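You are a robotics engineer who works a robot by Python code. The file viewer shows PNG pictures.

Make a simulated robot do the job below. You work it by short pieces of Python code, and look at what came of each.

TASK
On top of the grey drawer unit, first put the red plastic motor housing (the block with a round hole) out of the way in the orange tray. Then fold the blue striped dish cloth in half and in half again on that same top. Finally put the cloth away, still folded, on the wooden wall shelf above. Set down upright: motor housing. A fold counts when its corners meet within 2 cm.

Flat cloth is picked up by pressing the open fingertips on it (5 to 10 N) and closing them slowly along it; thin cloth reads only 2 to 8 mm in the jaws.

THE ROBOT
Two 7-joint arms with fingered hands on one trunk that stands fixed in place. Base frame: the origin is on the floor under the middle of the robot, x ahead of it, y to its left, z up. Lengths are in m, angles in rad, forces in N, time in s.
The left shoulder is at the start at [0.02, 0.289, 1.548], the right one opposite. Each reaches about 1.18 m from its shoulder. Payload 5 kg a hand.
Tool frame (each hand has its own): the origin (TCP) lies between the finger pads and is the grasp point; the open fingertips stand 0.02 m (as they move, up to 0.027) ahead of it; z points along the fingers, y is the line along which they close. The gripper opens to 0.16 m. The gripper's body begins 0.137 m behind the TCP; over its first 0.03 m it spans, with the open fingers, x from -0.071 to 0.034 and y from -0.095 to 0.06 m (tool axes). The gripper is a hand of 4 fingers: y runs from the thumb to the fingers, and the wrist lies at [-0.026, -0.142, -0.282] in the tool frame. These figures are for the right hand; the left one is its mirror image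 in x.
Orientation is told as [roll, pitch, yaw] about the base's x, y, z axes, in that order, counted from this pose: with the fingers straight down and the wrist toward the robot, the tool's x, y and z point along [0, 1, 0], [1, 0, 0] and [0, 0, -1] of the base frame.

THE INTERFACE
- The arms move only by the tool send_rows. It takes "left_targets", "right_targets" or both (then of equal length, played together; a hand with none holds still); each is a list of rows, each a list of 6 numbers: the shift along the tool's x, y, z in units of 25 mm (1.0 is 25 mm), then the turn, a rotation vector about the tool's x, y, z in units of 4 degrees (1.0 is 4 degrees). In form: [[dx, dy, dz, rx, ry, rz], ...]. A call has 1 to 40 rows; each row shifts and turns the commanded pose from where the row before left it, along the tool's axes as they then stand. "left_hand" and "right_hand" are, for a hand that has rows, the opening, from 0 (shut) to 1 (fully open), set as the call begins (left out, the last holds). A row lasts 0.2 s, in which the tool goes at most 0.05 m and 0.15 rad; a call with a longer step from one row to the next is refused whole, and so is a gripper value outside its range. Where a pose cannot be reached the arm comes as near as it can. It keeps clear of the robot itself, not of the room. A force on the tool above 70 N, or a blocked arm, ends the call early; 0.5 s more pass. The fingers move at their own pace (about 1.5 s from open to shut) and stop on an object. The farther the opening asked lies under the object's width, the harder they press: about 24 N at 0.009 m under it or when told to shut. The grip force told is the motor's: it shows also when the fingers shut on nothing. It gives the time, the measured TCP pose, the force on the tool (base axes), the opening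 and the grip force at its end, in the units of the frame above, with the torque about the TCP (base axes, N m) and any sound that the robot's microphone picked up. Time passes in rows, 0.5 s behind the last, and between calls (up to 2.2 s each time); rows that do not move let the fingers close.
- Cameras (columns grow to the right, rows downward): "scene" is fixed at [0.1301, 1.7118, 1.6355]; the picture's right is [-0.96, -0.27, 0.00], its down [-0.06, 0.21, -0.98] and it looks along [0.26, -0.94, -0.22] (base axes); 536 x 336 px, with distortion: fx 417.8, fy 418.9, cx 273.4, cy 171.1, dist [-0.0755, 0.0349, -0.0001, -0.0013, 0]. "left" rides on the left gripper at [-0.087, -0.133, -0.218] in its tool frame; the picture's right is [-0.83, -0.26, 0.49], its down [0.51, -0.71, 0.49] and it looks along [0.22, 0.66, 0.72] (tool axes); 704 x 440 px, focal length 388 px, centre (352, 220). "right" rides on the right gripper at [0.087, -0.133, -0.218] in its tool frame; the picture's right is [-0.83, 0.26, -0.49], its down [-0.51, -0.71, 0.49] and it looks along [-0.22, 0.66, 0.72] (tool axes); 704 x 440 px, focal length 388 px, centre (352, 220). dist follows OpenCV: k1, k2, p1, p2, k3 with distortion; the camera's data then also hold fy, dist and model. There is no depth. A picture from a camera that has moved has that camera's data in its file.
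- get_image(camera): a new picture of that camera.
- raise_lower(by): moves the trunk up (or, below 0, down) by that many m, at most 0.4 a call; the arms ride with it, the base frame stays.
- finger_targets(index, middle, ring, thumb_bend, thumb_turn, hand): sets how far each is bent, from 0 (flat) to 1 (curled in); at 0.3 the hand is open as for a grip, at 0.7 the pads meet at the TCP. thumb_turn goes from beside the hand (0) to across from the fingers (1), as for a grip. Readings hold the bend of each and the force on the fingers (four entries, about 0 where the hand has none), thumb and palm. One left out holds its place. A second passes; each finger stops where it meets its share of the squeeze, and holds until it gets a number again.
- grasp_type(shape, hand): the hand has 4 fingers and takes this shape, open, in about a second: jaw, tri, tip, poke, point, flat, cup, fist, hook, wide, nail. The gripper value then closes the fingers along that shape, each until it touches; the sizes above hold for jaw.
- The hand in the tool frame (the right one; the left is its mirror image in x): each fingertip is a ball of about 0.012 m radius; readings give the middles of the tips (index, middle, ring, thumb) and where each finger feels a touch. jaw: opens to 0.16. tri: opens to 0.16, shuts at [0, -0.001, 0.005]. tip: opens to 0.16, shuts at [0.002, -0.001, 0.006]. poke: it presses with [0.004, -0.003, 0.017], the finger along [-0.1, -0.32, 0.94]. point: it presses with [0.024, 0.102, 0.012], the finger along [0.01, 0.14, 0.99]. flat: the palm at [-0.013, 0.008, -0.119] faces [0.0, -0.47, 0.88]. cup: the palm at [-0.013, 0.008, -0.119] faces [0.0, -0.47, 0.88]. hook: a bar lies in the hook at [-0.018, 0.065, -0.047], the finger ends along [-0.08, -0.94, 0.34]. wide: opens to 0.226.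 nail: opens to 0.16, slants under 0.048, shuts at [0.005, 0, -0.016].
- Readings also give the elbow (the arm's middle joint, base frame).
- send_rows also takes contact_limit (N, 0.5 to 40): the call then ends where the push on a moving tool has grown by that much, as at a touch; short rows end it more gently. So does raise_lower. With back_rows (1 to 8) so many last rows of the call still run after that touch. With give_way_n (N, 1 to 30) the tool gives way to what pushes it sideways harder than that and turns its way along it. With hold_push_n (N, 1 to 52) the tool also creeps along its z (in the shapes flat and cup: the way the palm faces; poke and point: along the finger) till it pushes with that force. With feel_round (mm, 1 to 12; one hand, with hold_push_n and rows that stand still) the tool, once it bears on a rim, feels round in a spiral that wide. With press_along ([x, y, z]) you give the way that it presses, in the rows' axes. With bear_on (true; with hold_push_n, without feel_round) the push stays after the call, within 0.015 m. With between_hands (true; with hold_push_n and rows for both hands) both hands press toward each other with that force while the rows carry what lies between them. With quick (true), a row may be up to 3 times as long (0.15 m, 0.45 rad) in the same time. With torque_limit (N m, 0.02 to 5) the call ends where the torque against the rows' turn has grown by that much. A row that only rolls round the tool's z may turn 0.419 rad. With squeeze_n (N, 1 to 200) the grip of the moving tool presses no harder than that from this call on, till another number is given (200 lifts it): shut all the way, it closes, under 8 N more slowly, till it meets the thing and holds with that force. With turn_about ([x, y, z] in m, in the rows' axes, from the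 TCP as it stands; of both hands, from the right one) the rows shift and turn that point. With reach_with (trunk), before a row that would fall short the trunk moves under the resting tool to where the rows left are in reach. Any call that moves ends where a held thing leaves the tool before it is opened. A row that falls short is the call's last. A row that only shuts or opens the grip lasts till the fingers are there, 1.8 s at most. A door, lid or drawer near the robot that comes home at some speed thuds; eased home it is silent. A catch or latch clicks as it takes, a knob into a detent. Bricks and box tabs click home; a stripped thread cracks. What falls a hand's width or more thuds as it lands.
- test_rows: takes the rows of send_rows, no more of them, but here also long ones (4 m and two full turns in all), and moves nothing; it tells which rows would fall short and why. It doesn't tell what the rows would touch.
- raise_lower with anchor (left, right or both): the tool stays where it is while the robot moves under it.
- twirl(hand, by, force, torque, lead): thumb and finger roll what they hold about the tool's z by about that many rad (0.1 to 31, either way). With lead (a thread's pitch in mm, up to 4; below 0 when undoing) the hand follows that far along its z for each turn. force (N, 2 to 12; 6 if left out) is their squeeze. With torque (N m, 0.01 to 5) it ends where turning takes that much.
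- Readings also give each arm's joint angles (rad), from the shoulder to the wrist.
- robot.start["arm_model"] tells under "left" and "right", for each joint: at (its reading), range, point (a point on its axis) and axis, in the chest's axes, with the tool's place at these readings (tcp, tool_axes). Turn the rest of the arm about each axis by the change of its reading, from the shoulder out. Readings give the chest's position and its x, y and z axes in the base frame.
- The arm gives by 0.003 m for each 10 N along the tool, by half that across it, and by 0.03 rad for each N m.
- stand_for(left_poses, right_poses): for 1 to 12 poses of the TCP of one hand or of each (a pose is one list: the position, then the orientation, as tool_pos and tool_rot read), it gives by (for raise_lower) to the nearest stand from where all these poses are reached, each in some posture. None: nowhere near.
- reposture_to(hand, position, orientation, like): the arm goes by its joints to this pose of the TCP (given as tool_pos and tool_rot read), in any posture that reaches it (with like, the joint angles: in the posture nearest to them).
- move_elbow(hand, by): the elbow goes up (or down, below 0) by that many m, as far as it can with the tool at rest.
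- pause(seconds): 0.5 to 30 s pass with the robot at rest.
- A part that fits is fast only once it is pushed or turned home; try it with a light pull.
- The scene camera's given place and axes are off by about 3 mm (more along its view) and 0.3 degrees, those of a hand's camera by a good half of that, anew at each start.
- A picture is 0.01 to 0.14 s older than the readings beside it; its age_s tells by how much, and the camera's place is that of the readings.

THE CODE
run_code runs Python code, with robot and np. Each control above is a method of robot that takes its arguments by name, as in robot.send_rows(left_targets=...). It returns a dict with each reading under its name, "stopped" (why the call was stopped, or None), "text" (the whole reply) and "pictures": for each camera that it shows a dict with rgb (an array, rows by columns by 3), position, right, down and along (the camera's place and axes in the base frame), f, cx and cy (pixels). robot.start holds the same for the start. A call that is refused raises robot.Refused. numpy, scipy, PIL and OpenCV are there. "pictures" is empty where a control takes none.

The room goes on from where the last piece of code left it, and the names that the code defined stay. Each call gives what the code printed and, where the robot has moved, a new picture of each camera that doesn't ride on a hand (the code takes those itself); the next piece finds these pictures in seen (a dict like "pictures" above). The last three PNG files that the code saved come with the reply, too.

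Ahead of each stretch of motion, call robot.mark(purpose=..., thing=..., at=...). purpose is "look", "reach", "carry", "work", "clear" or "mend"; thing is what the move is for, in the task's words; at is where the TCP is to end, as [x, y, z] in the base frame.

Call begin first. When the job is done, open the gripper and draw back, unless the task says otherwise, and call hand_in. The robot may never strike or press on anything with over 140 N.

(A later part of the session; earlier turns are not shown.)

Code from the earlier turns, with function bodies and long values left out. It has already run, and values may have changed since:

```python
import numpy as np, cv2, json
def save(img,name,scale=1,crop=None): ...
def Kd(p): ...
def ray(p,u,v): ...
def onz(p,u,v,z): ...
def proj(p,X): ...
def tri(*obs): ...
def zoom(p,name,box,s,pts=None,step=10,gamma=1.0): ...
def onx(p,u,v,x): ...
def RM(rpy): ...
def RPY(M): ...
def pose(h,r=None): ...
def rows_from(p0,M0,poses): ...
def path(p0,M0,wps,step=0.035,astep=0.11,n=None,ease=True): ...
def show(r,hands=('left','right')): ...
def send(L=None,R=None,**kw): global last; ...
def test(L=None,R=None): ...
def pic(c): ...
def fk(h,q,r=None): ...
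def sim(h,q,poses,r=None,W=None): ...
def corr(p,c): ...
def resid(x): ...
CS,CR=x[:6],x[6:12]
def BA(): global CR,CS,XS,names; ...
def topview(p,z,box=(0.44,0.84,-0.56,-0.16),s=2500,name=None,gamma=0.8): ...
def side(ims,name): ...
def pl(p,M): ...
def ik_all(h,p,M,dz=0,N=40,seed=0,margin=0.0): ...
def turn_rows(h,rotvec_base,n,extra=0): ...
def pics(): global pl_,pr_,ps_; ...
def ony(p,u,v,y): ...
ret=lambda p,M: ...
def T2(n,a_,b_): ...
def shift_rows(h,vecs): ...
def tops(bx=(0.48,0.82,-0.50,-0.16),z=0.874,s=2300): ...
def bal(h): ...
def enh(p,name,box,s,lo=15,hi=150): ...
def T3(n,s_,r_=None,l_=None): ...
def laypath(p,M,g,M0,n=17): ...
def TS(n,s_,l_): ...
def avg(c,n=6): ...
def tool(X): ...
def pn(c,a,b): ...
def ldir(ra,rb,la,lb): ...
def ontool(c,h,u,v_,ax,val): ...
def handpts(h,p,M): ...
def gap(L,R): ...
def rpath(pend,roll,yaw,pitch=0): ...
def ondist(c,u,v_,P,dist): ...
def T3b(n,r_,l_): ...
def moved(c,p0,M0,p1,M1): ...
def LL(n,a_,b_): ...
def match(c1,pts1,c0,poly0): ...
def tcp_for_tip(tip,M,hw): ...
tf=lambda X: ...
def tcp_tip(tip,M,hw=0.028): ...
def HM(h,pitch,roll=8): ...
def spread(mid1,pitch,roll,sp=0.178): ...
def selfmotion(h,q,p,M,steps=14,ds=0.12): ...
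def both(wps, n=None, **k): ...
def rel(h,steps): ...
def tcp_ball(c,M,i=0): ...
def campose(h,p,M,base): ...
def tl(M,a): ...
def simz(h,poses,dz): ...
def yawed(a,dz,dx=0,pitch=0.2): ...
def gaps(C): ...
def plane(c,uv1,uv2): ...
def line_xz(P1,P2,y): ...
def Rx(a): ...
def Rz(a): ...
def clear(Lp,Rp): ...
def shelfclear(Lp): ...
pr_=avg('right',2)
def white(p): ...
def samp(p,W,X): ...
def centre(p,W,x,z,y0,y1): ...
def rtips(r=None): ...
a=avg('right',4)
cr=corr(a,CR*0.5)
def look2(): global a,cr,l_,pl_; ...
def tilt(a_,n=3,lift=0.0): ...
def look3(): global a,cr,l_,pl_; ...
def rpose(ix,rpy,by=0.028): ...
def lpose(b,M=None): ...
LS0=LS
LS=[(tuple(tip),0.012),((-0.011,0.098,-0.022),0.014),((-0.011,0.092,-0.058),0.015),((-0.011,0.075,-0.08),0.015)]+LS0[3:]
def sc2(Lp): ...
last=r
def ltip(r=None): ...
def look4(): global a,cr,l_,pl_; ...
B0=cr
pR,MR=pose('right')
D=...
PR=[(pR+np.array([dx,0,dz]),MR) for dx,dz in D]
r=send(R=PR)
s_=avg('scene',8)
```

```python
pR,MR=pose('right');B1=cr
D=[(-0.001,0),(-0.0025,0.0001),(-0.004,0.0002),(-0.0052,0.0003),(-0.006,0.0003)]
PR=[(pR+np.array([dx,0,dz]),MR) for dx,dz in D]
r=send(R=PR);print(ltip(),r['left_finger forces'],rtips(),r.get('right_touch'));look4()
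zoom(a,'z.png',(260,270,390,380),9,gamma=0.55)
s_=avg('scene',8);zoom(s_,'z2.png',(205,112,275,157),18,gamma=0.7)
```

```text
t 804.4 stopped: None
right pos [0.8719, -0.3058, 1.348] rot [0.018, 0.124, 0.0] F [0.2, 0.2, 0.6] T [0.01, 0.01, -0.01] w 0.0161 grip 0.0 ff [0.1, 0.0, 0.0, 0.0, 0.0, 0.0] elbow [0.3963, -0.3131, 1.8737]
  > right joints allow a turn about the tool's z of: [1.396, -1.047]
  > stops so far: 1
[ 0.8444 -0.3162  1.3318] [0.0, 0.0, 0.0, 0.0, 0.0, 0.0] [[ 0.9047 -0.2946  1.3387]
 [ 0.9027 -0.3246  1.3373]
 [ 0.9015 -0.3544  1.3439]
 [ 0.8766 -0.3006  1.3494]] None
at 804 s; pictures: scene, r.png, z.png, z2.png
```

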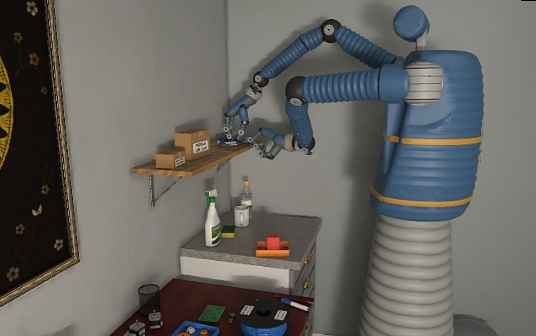

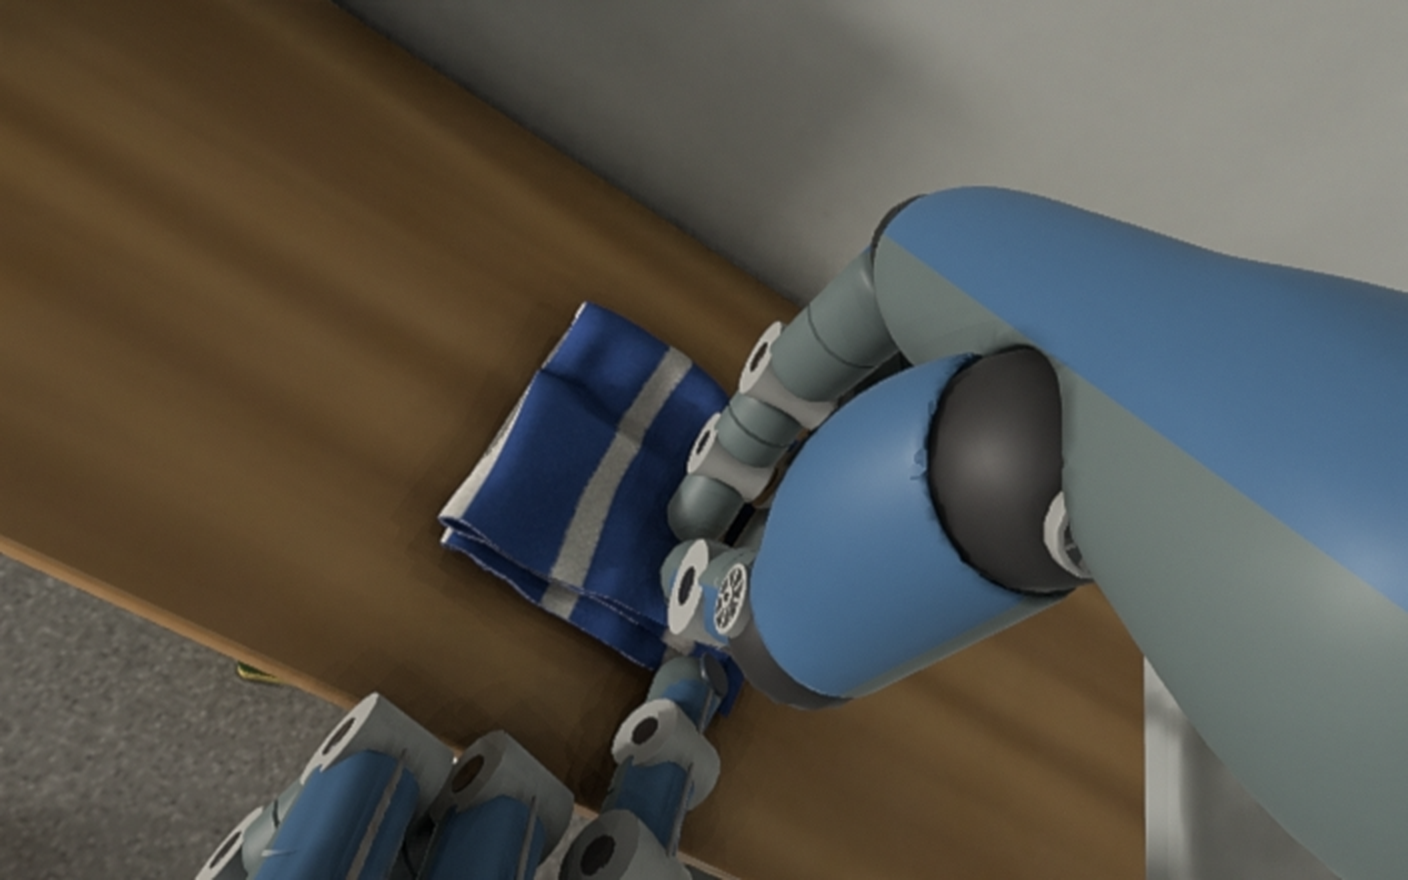

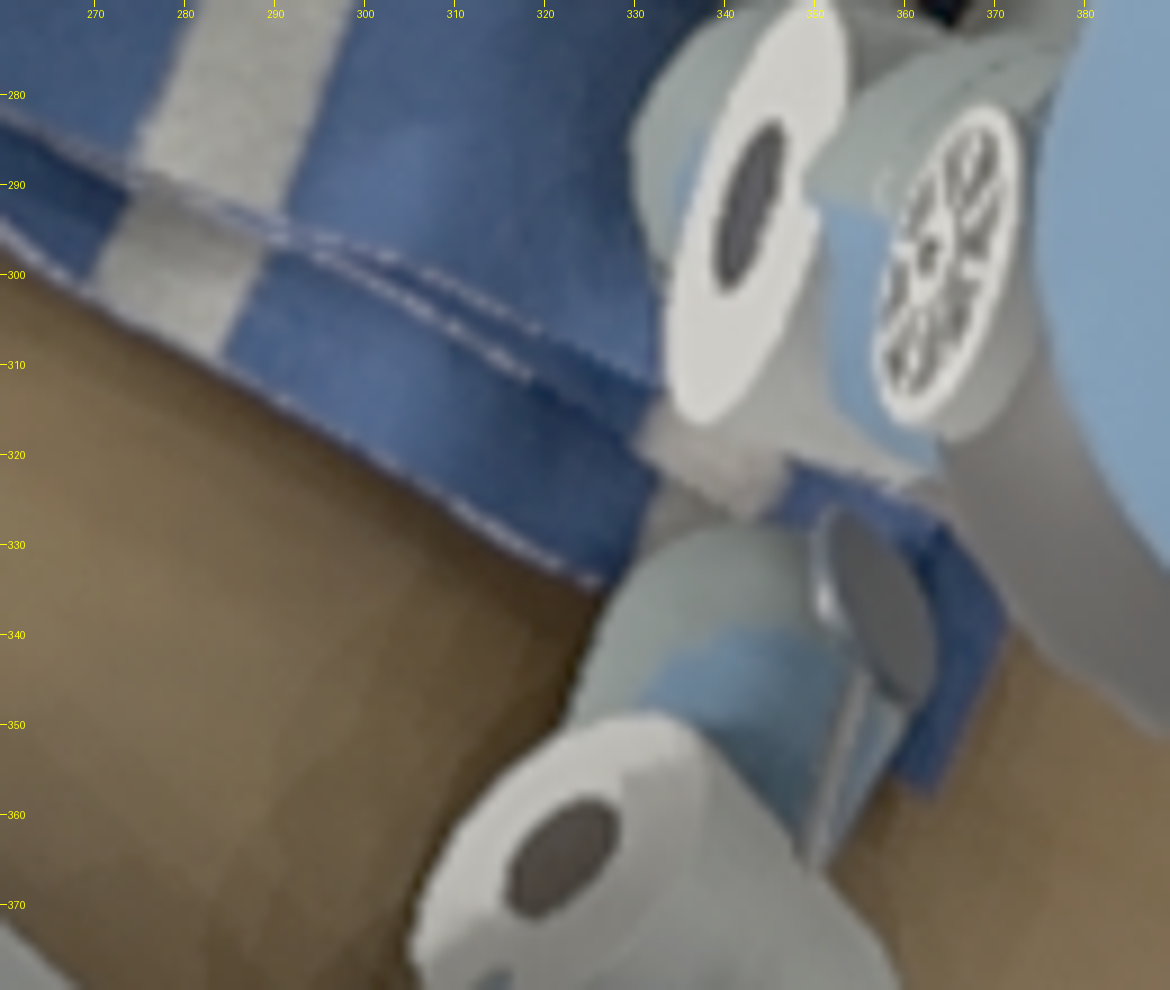

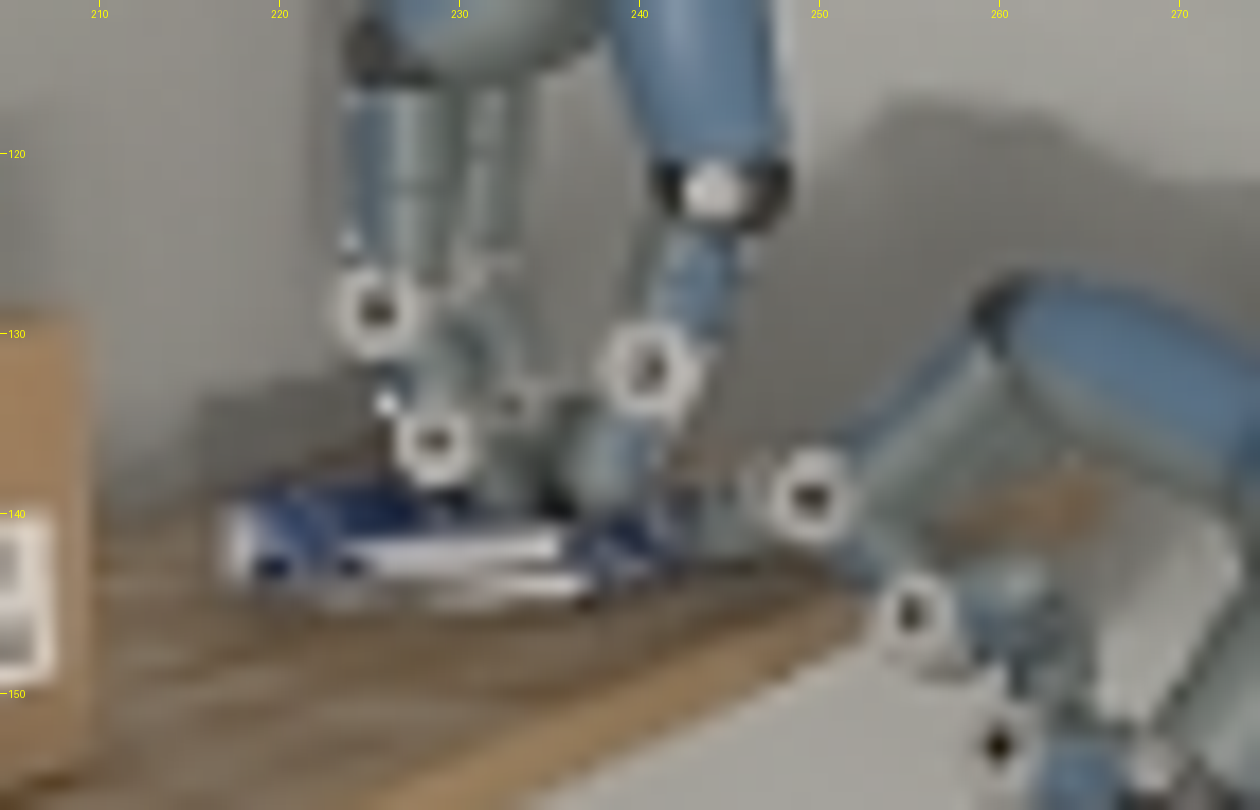

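```python
pR,MR=pose('right')
gR=np.array([0.921,-0.300,1.377])
PR=[(pR+np.array([0,0,z]),MR) for z in (0.002,0.007)]
PR+=path(PR[-1][0],MR,[(pR+np.array([0.008,0,0.026]),MR),(gR,MR)],n=6,ease=False)
t_=robot.test_rows(right_targets=rows_from(pR,MR,PR))['text'];print(t_)
if t_.startswith('every row'):
    robot.mark(purpose='mend',thing='dish cloth',at=[float(x) for x in gR])
    r=send(R=PR);print(ltip(),r['left_finger forces'],rtips());look4()
    zoom(a,'z.png',(190,220,410,440),6,gamma=0.55)
    s_=avg('scene',8);zoom(s_,'z2.png',(205,112,275,157),18,gamma=0.7)
```

```text
every row is in reach
right fingertips at the last pose, as now bent (base frame): [[0.953, -0.289, 1.367], [0.951, -0.319, 1.367], [0.949, -0.349, 1.373], [0.926, -0.295, 1.379]]
t 805.5 stopped: stopped in row 4 (right hand): the held thing left the tool; the commanded pose is now the measured one
right pos [0.8707, -0.3062, 1.3577] rot [0.018, 0.126, 0.0] F [0.3, 0.2, -1.2] T [-0.01, -0.02, -0.01] w 0.0161 grip 0.0 ff [0.0, 0.1, 0.0, 0.1, 0.0, 0.0] elbow [0.3941, -0.3153, 1.8776]
  > right joints allow a turn about the tool's z of: [1.396, -1.047]
  > stops so far: 1
  > stopped in row 4 (right hand): the held thing left the tool; the commanded pose is now the measured one
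[ 0.8445 -0.3161  1.3316] [0.1, 0.1, 0.1, 0.0, 0.0, 0.1] [[ 0.9035 -0.295   1.3483]
 [ 0.9015 -0.325   1.3469]
 [ 0.9003 -0.3548  1.3536]
 [ 0.8754 -0.301   1.3591]]
at 806 s; pictures: scene, r.png, z.png, z2.png
```

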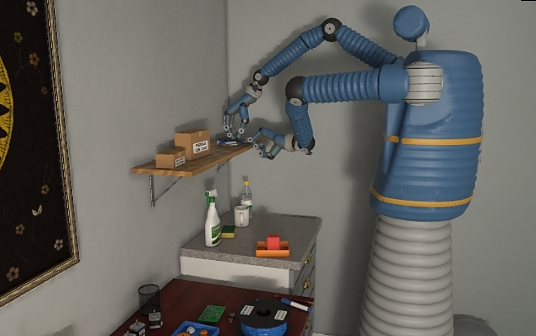

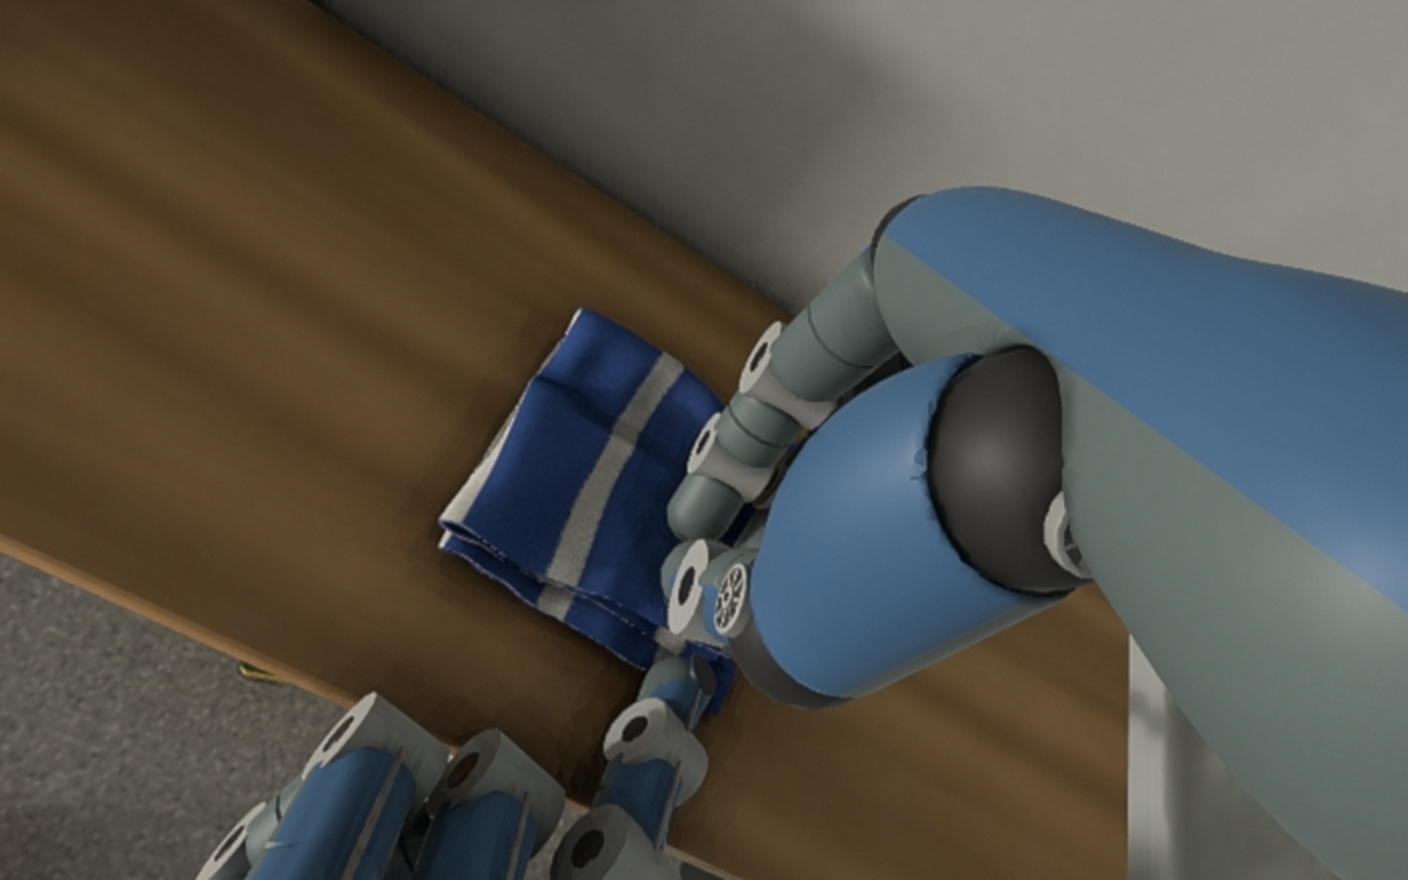

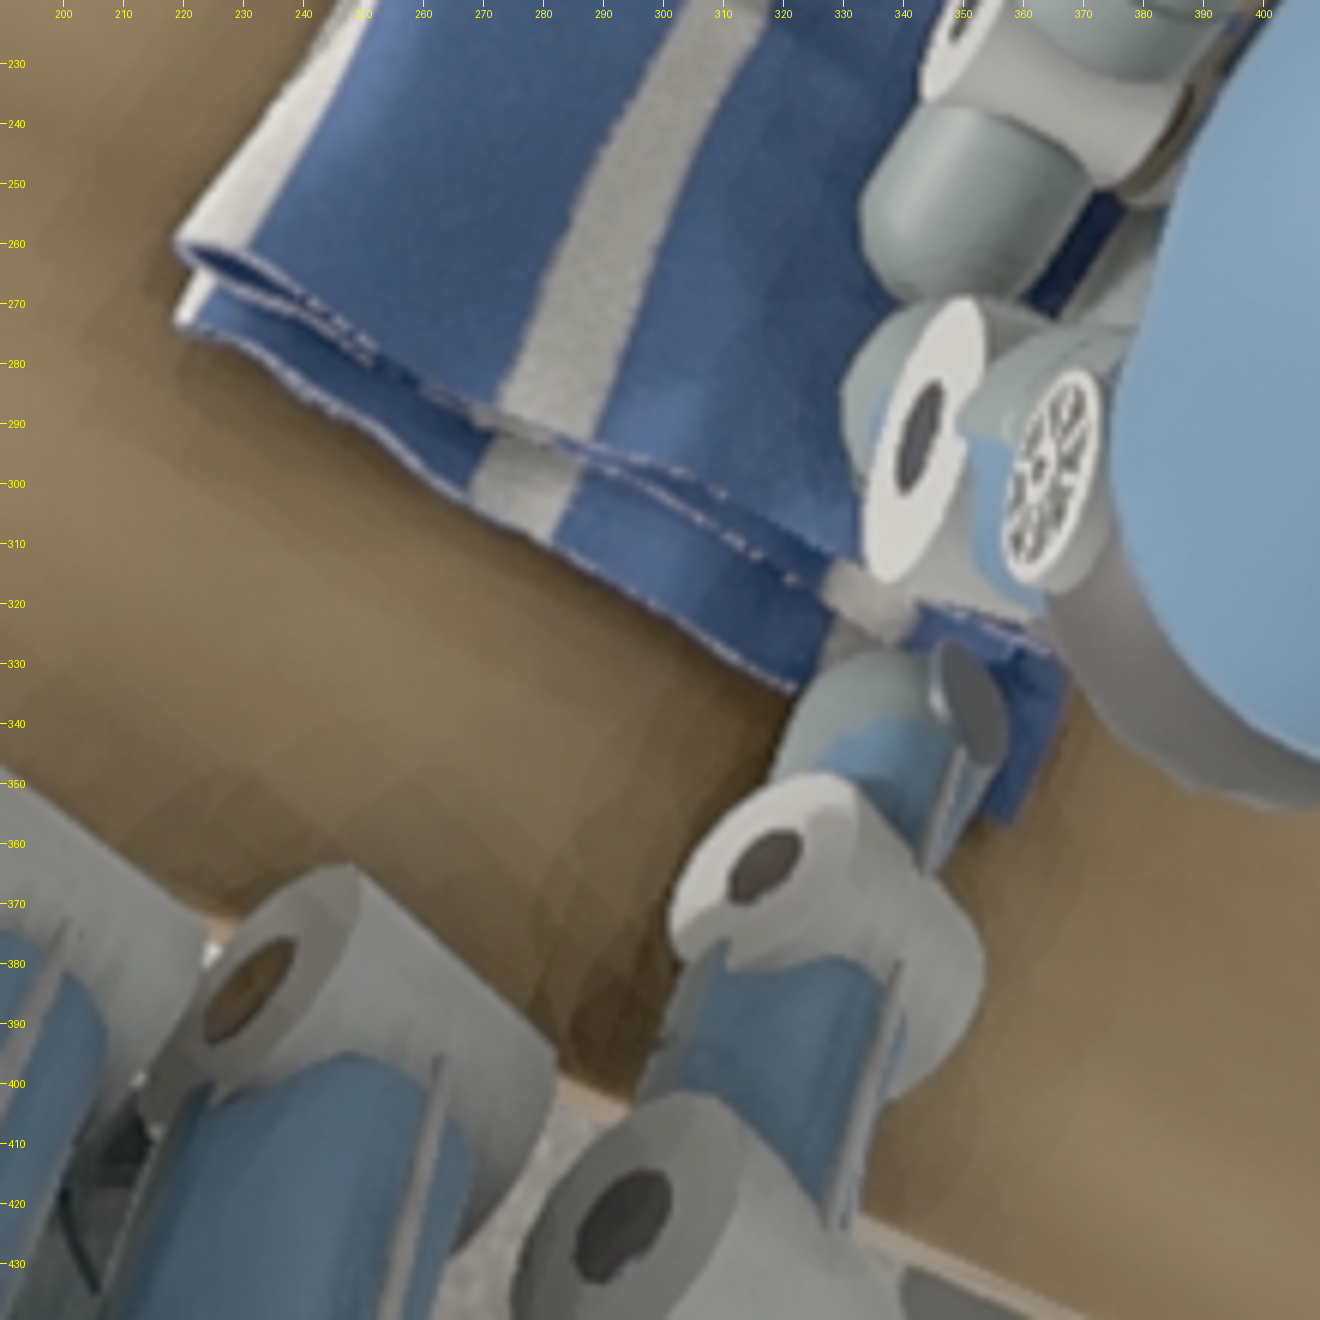

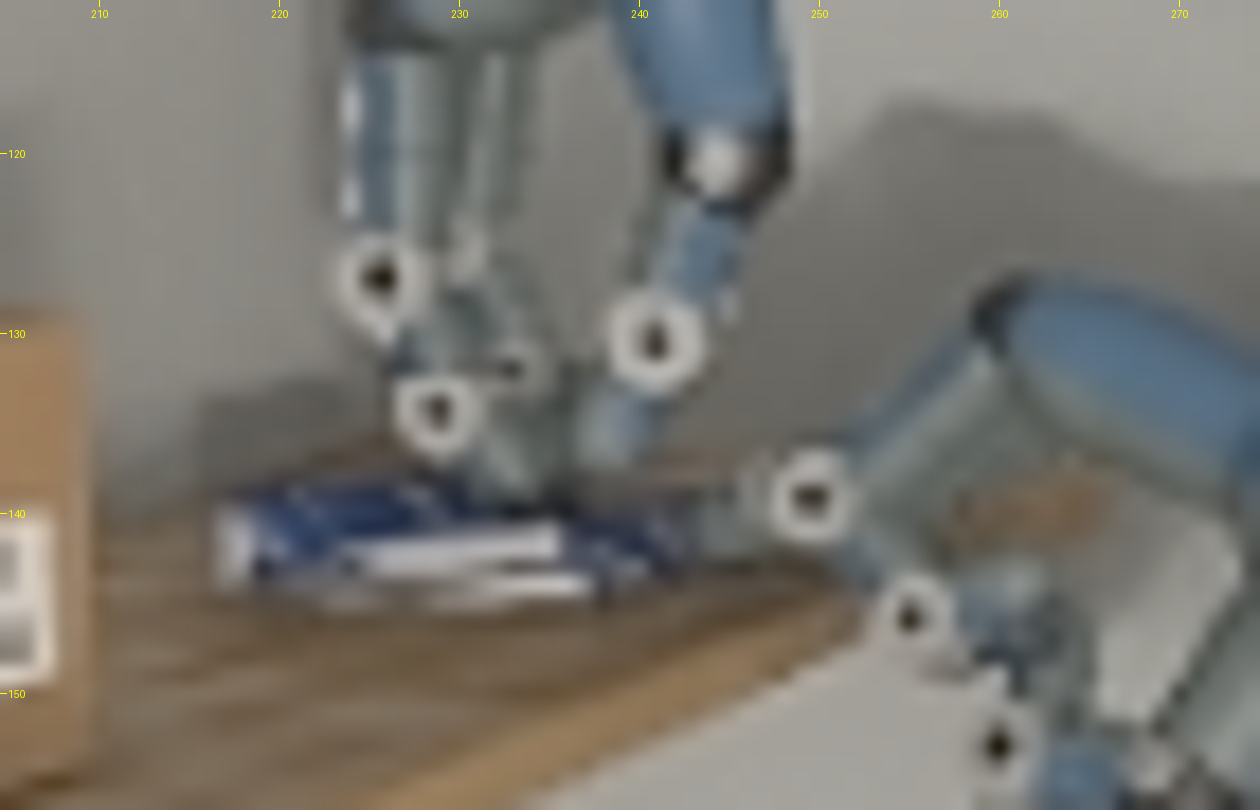

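```python
pR,MR=pose('right')
PR=path(pR,MR,[(pR+np.array([0.012,0,0.016]),MR),(gR,MR)],n=7)
r=send(R=PR);print(ltip(),r['left_finger forces'],rtips());look4()
zoom(a,'z.png',(190,220,410,440),6,gamma=0.55)
s_=avg('scene',8);zoom(s_,'z2.png',(205,112,275,157),18,gamma=0.7)
```

```text
t 807.7 stopped: None
right pos [0.9201, -0.2996, 1.3778] rot [0.018, 0.126, 0.0] F [0.2, 0.5, -0.3] T [0.02, -0.01, 0.02] w 0.0161 grip 0.1 ff [0.1, 0.1, 0.0, 0.1, 0.0, 0.0] elbow [0.4166, -0.308, 1.843]
  > right joints allow a turn about the tool's z of: [1.047, -0.698]
  > stops so far: 1
[ 0.8441 -0.316   1.3322] [0.0, 0.0, 0.0, 0.0, 0.0, 0.0] [[ 0.9529 -0.2884  1.3684]
 [ 0.9509 -0.3184  1.367 ]
 [ 0.9497 -0.3482  1.3737]
 [ 0.9248 -0.2944  1.3792]]
at 808 s; pictures: scene, r.png, z.png, z2.png
```

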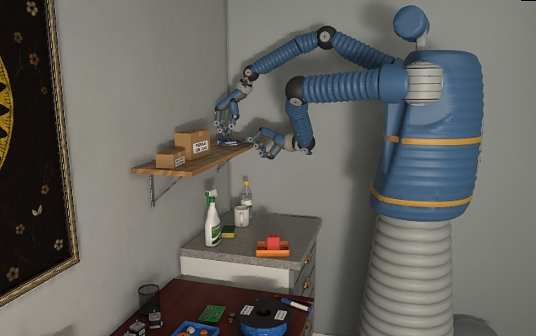

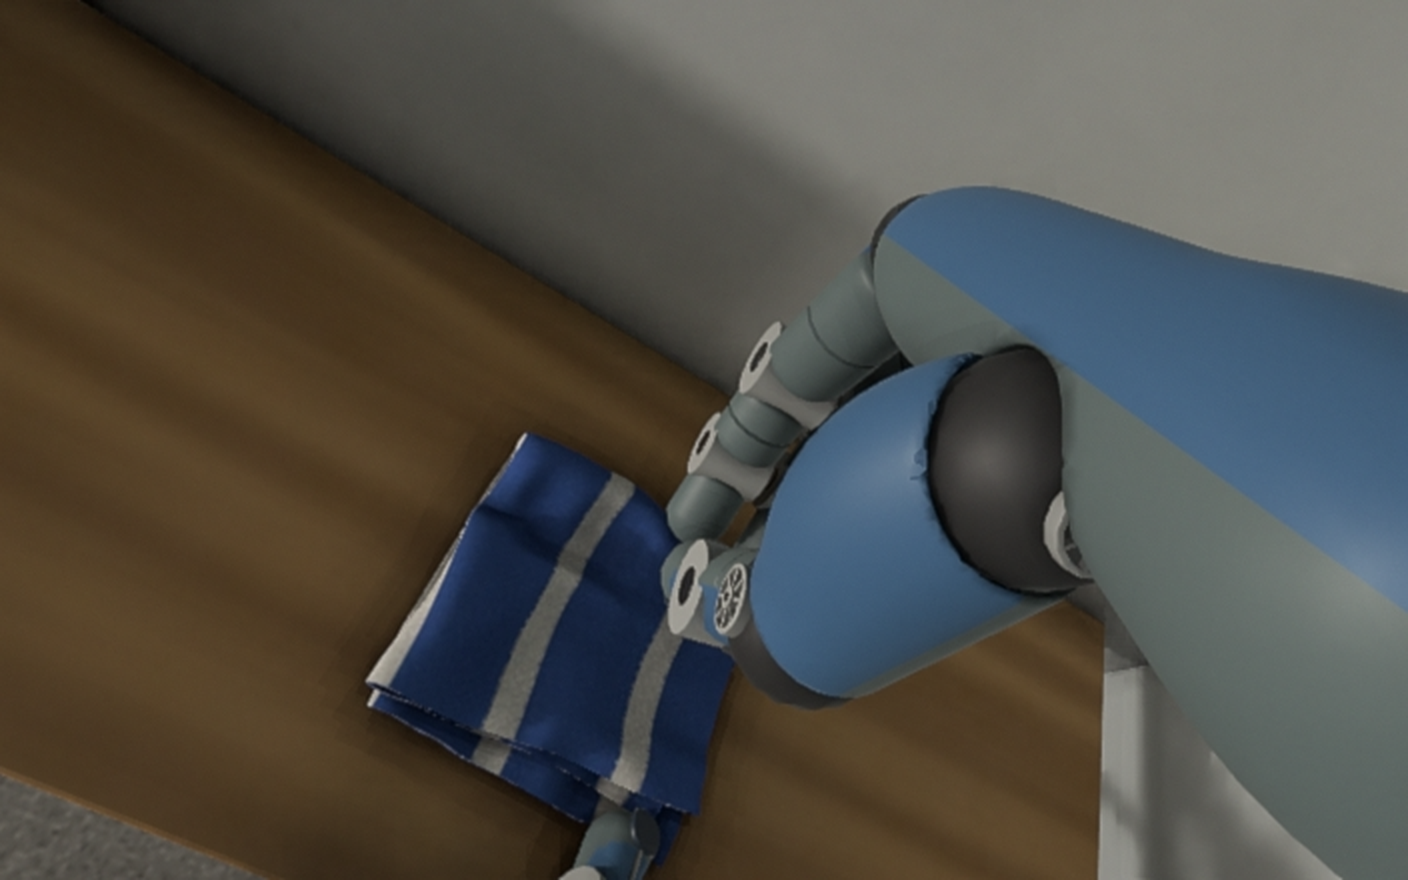

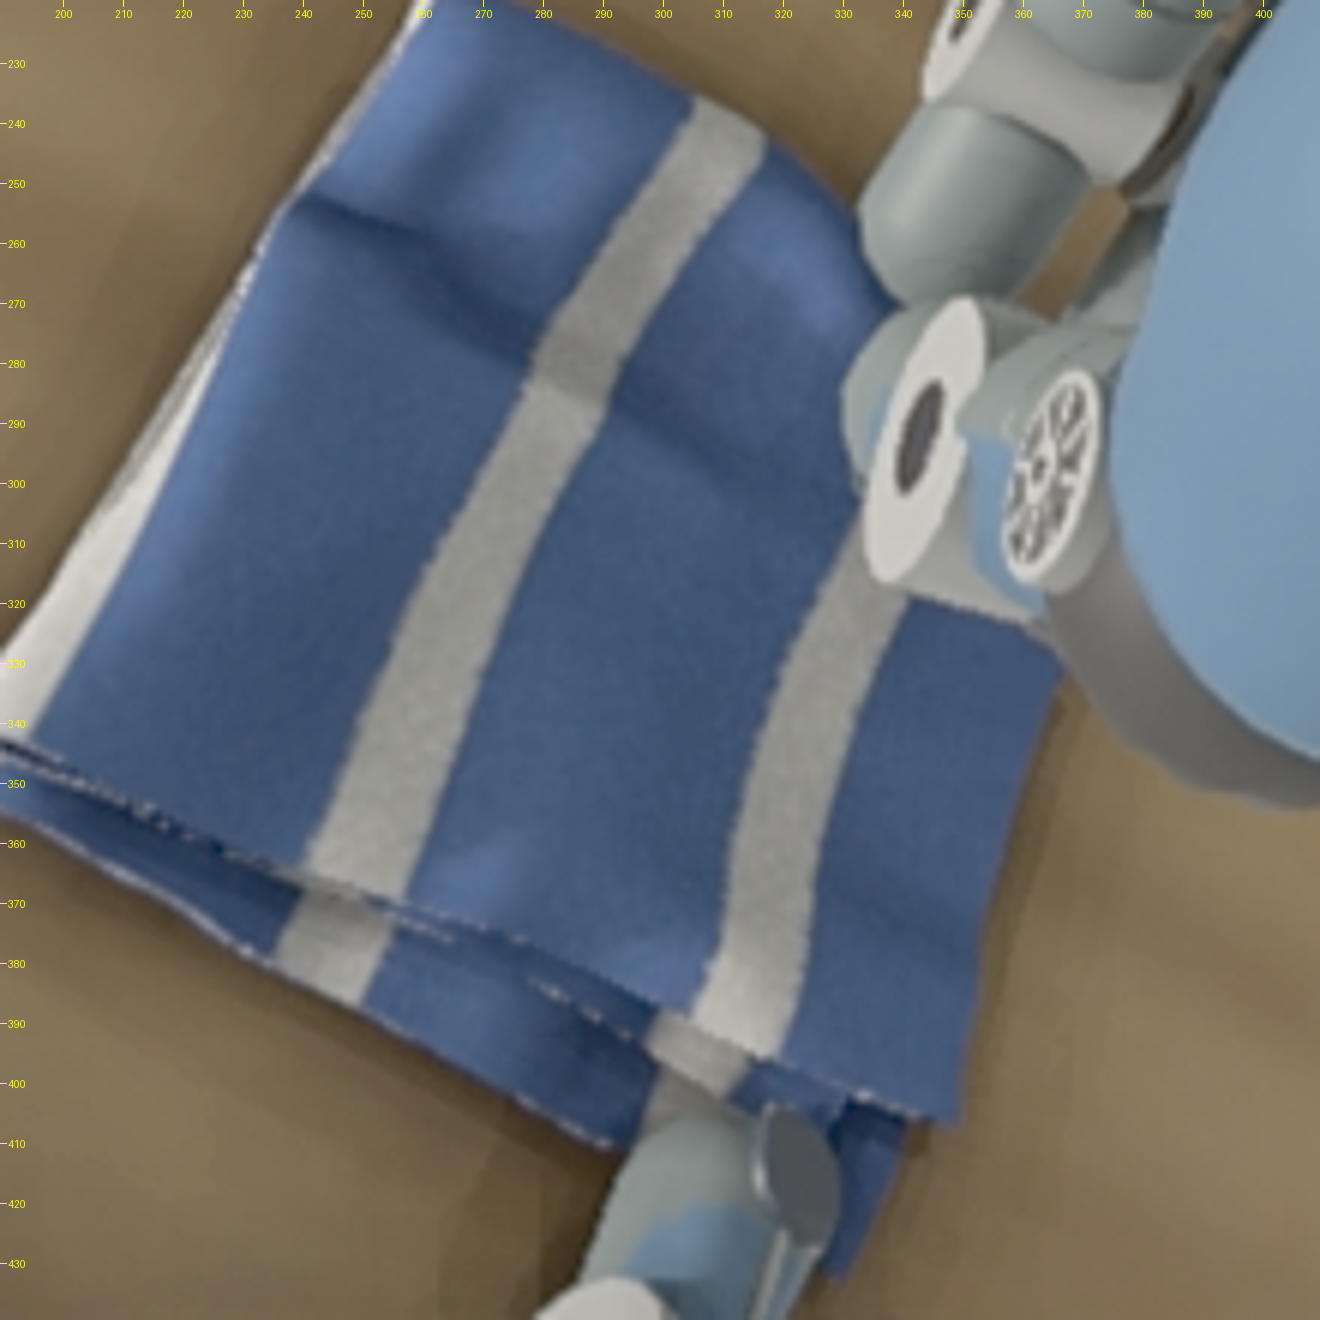

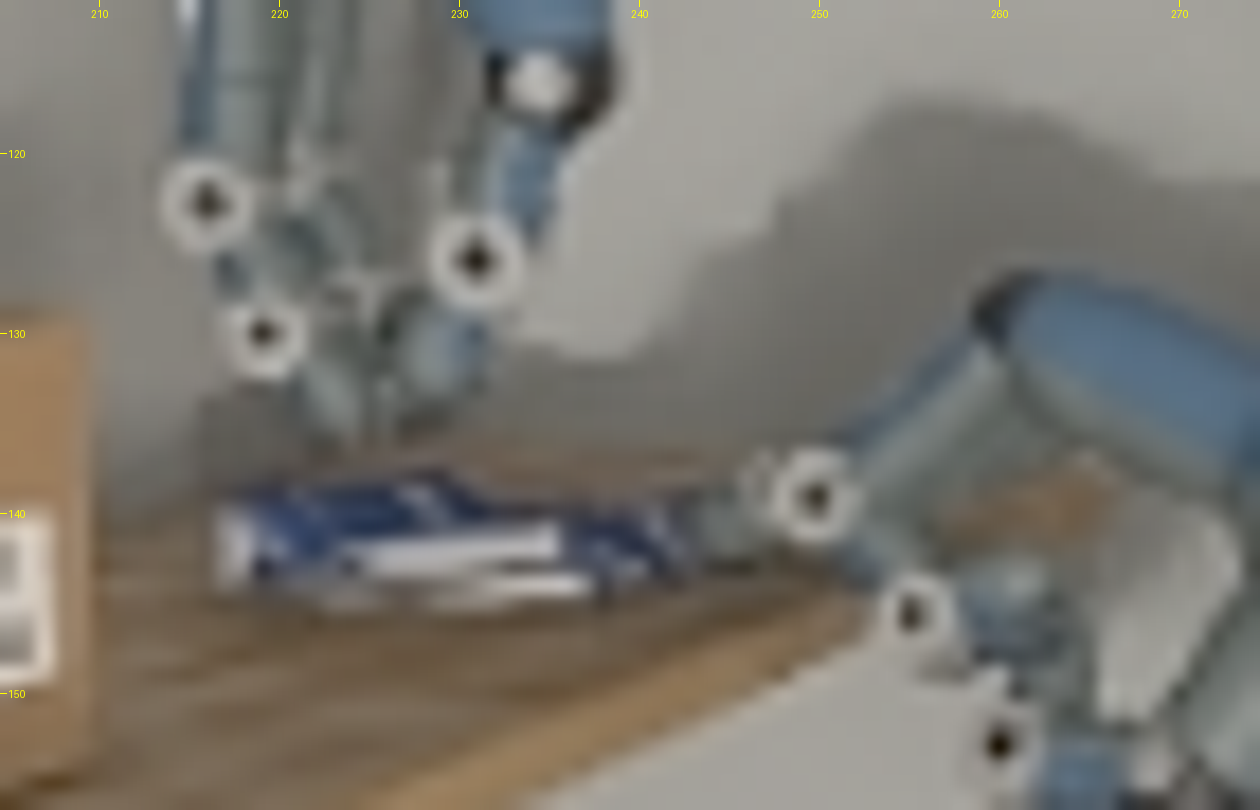

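```python
for nm,uv,z in (('far s1',(311,238),1.338),('far mid',(330,253),1.338),('far mid2',(338,269),1.336),('valley s1',(285,283),1.33),('valley mid',(312,299),1.329),('C1',(349.5,407),1.333),('C4',(330,433.5),1.319),('top s2',(312,392),1.335),('2nd s2',(304,399),1.331),('low s2',(292,411.5),1.3215),('top s1',(249,366),1.333),('low s1',(243,384),1.325),('FL',(183.5,341),1.338),('FR',(183.5,353),1.326)): print(nm,onz(cr,*uv,z))
cs=corr(s_,CS)
for nm,uv,y in (('crest right',(228.5,137.8),-0.333),('crest s2',(226.5,138.2),-0.303),('crest s1',(220,138.6),-0.255),('ends top s2',(240.5,139.8),-0.31)): print(nm,ony(cs,*uv,y))
print(proj(cs,rtips()),proj(cs,ltip()))
```

```text
far s1 [ 0.9679 -0.2625  1.338 ]
far mid [ 0.9643 -0.282   1.338 ]
far mid2 [ 0.9561 -0.2938  1.336 ]
valley s1 [ 0.9267 -0.2603  1.33  ]
valley mid [ 0.9258 -0.2851  1.329 ]
C1 [ 0.8653 -0.3404  1.333 ]
C4 [ 0.8463 -0.338   1.319 ]
top s2 [ 0.8634 -0.3093  1.335 ]
2nd s2 [ 0.8579 -0.3069  1.331 ]
low s2 [ 0.849  -0.3049  1.3215]
top s1 [ 0.8619 -0.262   1.333 ]
low s1 [ 0.8516 -0.2648  1.325 ]
FL [ 0.8582 -0.2168  1.338 ]
FR [ 0.8537 -0.2206  1.326 ]
crest right [ 0.9405 -0.333   1.3403]
crest s2 [ 0.9398 -0.303   1.3421]
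crest s1 [ 0.9561 -0.255   1.3457]
ends top s2 [ 0.8652 -0.31    1.3357]
[[222.9663 133.4027]
 [225.5099 132.9967]
 [227.804  131.0723]
 [228.4414 131.3557]] [[244.7527 140.4693]]
at 808 s; pictures: none, as the robot has not moved
```

```python
pR,MR=pose('right');B2=cr
D=[(0,-0.005),(0,-0.013),(0,-0.019),(-0.001,-0.0215),(-0.003,-0.022),(-0.0055,-0.022),(-0.0075,-0.022),(-0.0085,-0.022)]
PR=[(pR+np.array([dx,0,dz]),MR) for dx,dz in D]
t_=robot.test_rows(right_targets=rows_from(pR,MR,PR))['text'];print(t_)
def look5():
    global s_,cs
    look4();zoom(a,'z.png',(190,200,410,440),5,gamma=0.55)
    s_=avg('scene',8);cs=corr(s_,CS);zoom(s_,'z2.png',(205,112,275,157),18,gamma=0.7)
if t_.startswith('every row'):
    r=send(R=PR);print(ltip(),r['left_finger forces'],rtips());look5()
```

```text
every row is in reach
right fingertips at the last pose, as now bent (base frame): [[0.946, -0.288, 1.345], [0.944, -0.318, 1.345], [0.942, -0.349, 1.351], [0.918, -0.295, 1.357]]
t 809.6 stopped: None
right pos [0.9114, -0.3008, 1.3559] rot [0.018, 0.126, 0.0] F [0.5, -0.4, 0.1] T [0.02, -0.02, 0.01] w 0.0161 grip 0.1 ff [0.1, 0.0, 0.1, 0.0, 0.0, 0.0] elbow [0.4136, -0.3055, 1.8391]
  > right joints allow a turn about the tool's z of: [1.222, -0.698]
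  > stops so far: 1
[ 0.8444 -0.3159  1.3319] [0.0, 0.1, 0.0, 0.1, 0.0, 0.1] [[ 0.9442 -0.2896  1.3465]
 [ 0.9422 -0.3196  1.3451]
 [ 0.941  -0.3494  1.3518]
 [ 0.9161 -0.2956  1.3573]]
at 810 s; pictures: scene, r.png, z.png, z2.png
```

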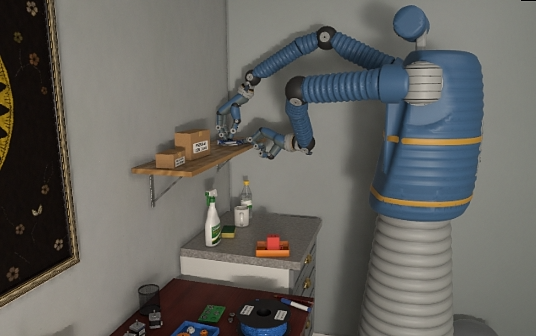

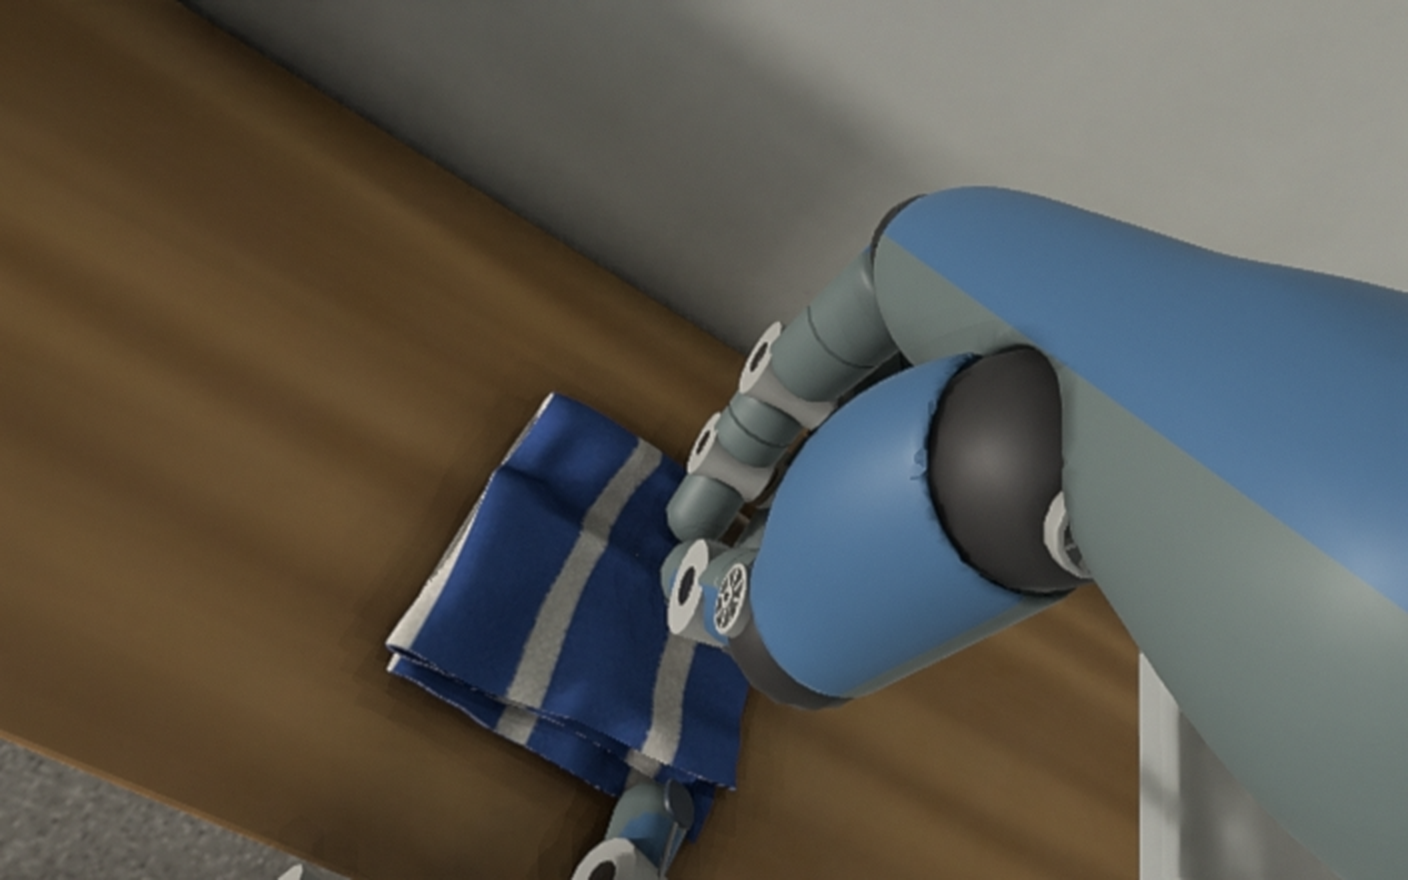

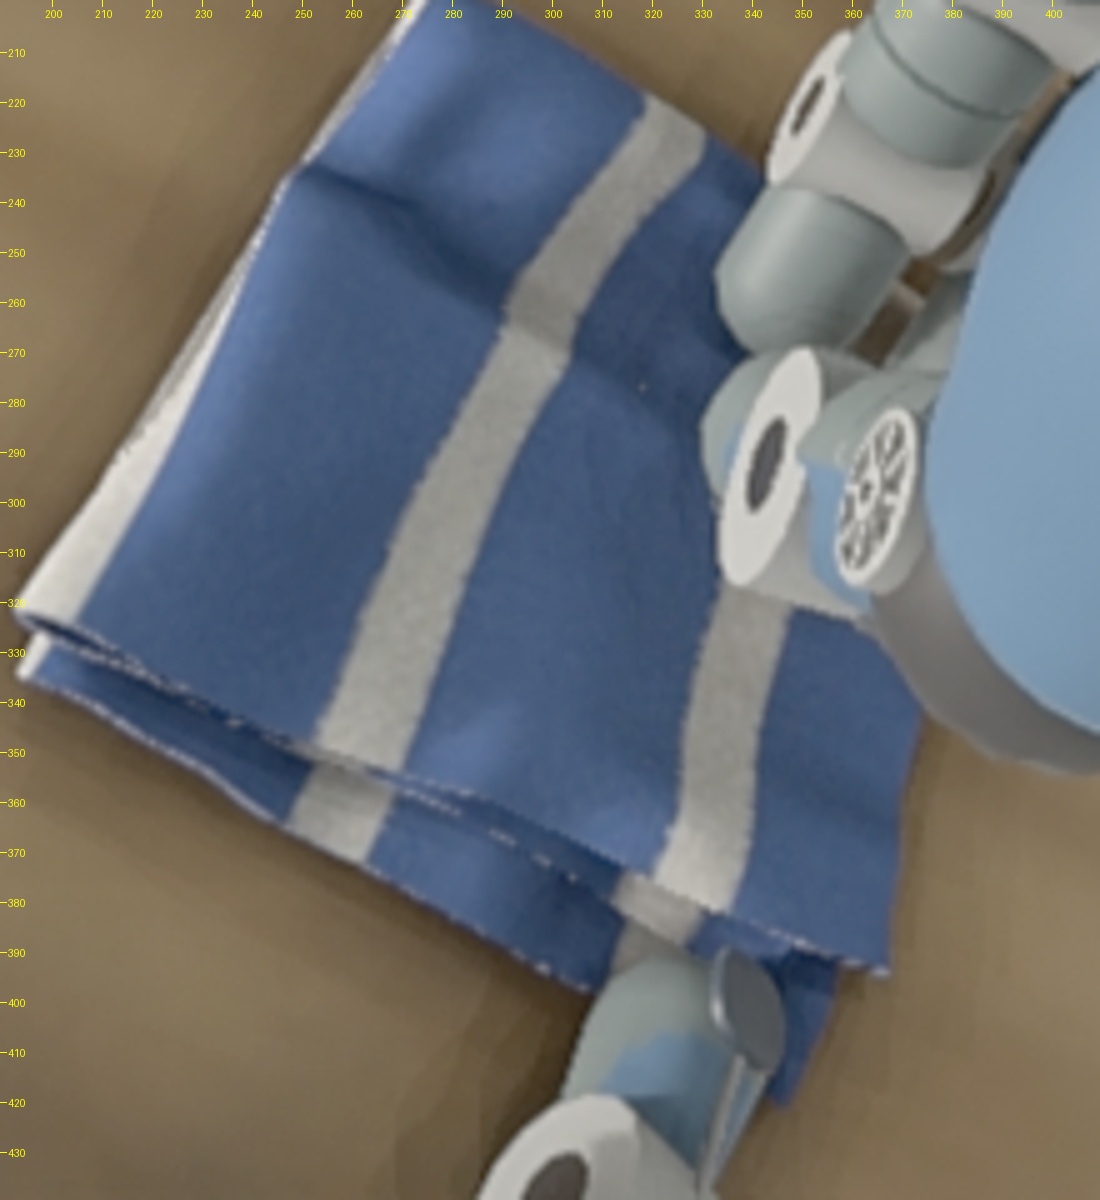

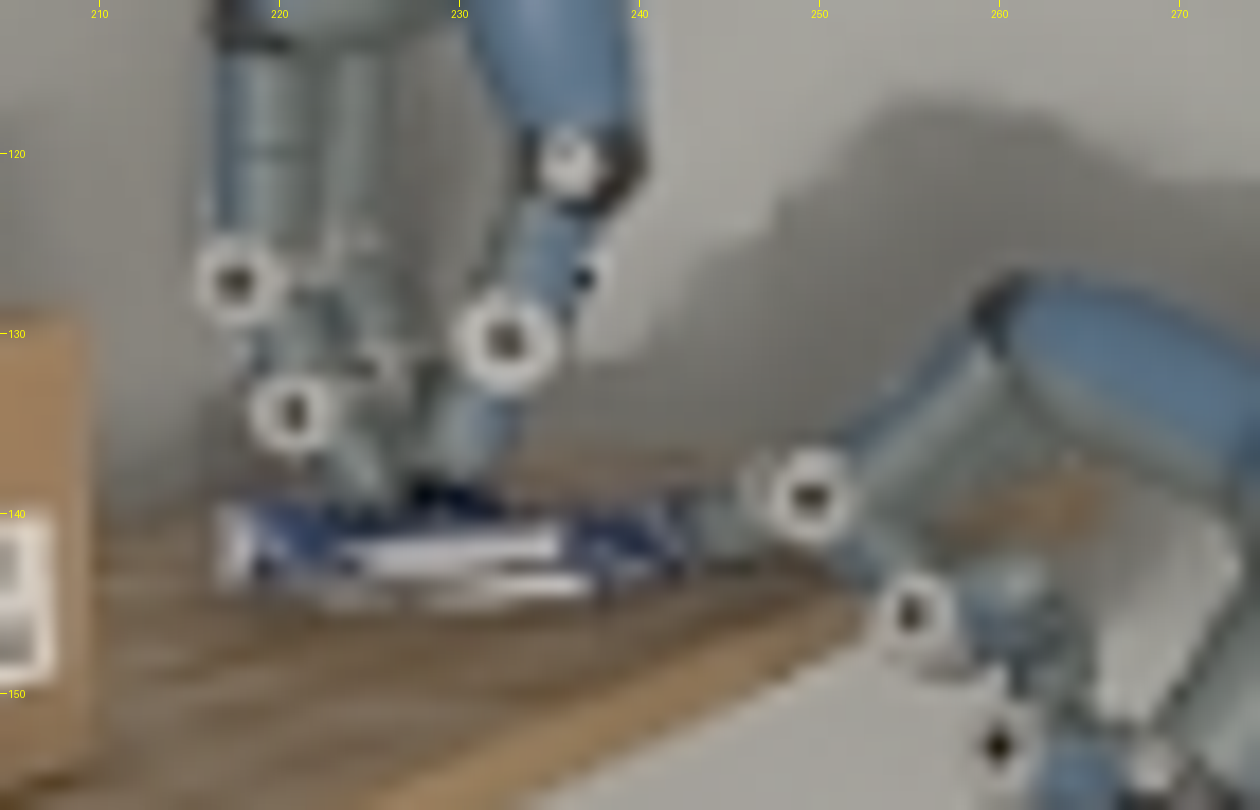

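```python
RS=[((-c[0],c[1],c[2]),r_) for c,r_ in LS0]
tipR=np.array([0.0047,0.001,0.005])
def rp2(b,rpy):
    M=RM(rpy);return (np.array(b)-M@tipR,M)
Lp=pose('left')
def clear2(Lp,Rp):
    A=np.array([Lp[0]+Lp[1]@np.array(c) for c,_ in LS]);B=np.array([Rp[0]+Rp[1]@np.array(c) for c,_ in RS])
    Dm=np.linalg.norm(A[:,None]-B[None],axis=2)-np.array([x for _,x in LS])[:,None]-np.array([x for _,x in RS])[None]
    t=Dm[0,0];Dm[0,0]=1;i=np.unravel_index(Dm.argmin(),Dm.shape);return round(float(t),4),round(float(Dm.min()),3),tuple(int(k) for k in i)
pR,MR=pose('right')
for rpy in ((0,-0.1,0),(0,-0.1,0.4),(0,0,0.4),(0.15,-0.05,0.3),(0.25,-0.05,0.2),(0.25,-0.1,0.3),(0.35,-0.05,0.1)):
    Re=rp2((0.865,-0.329,1.337),rpy)
    c=campose('right',*Re,pr_)
    P=path(pR,MR,[Re],n=8)
    print(rpy,clear2(Lp,Re),np.round(proj(c,np.array([[0.86,-0.34,1.328],[0.848,-0.339,1.319],[0.86,-0.308,1.328]]))).tolist(),np.round(sim('right',last['right_joint angles'],P)[-1][1],3),robot.test_rows(right_targets=rows_from(pR,MR,P))['text'].split('\n')[0])
```

```text
(0, -0.1, 0) (0.0009, 0.003, (1, 10)) [[351.0, 322.0], [339.0, 341.0], [311.0, 301.0]] [ 0.387 -0.355  1.887] every row is in reach
(0, -0.1, 0.4) (0.0009, 0.008, (1, 10)) [[346.0, 324.0], [329.0, 339.0], [314.0, 290.0]] [ 0.376 -0.482  1.834] every row is in reach
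(0, 0, 0.4) (0.0009, 0.011, (1, 10)) [[346.0, 324.0], [328.0, 338.0], [315.0, 289.0]] [ 0.391 -0.447  1.837] every row is in reach
(0.15, -0.05, 0.3) (0.0009, 0.012, (1, 10)) [[349.0, 324.0], [335.0, 340.0], [314.0, 295.0]] [ 0.382 -0.485  1.82 ] every row is in reach
(0.25, -0.05, 0.2) (0.0009, 0.013, (1, 10)) [[352.0, 323.0], [340.0, 341.0], [313.0, 299.0]] [ 0.378 -0.498  1.813] every row is in reach
(0.25, -0.1, 0.3) (0.0009, 0.014, (1, 10)) [[351.0, 324.0], [337.0, 342.0], [314.0, 297.0]] [ 0.373 -0.524  1.791] every row is in reach
(0.35, -0.05, 0.1) (0.0009, 0.013, (1, 10)) [[355.0, 322.0], [345.0, 342.0], [313.0, 304.0]] [ 0.372 -0.514  1.806] every row is in reach
at 810 s; pictures: scene
```

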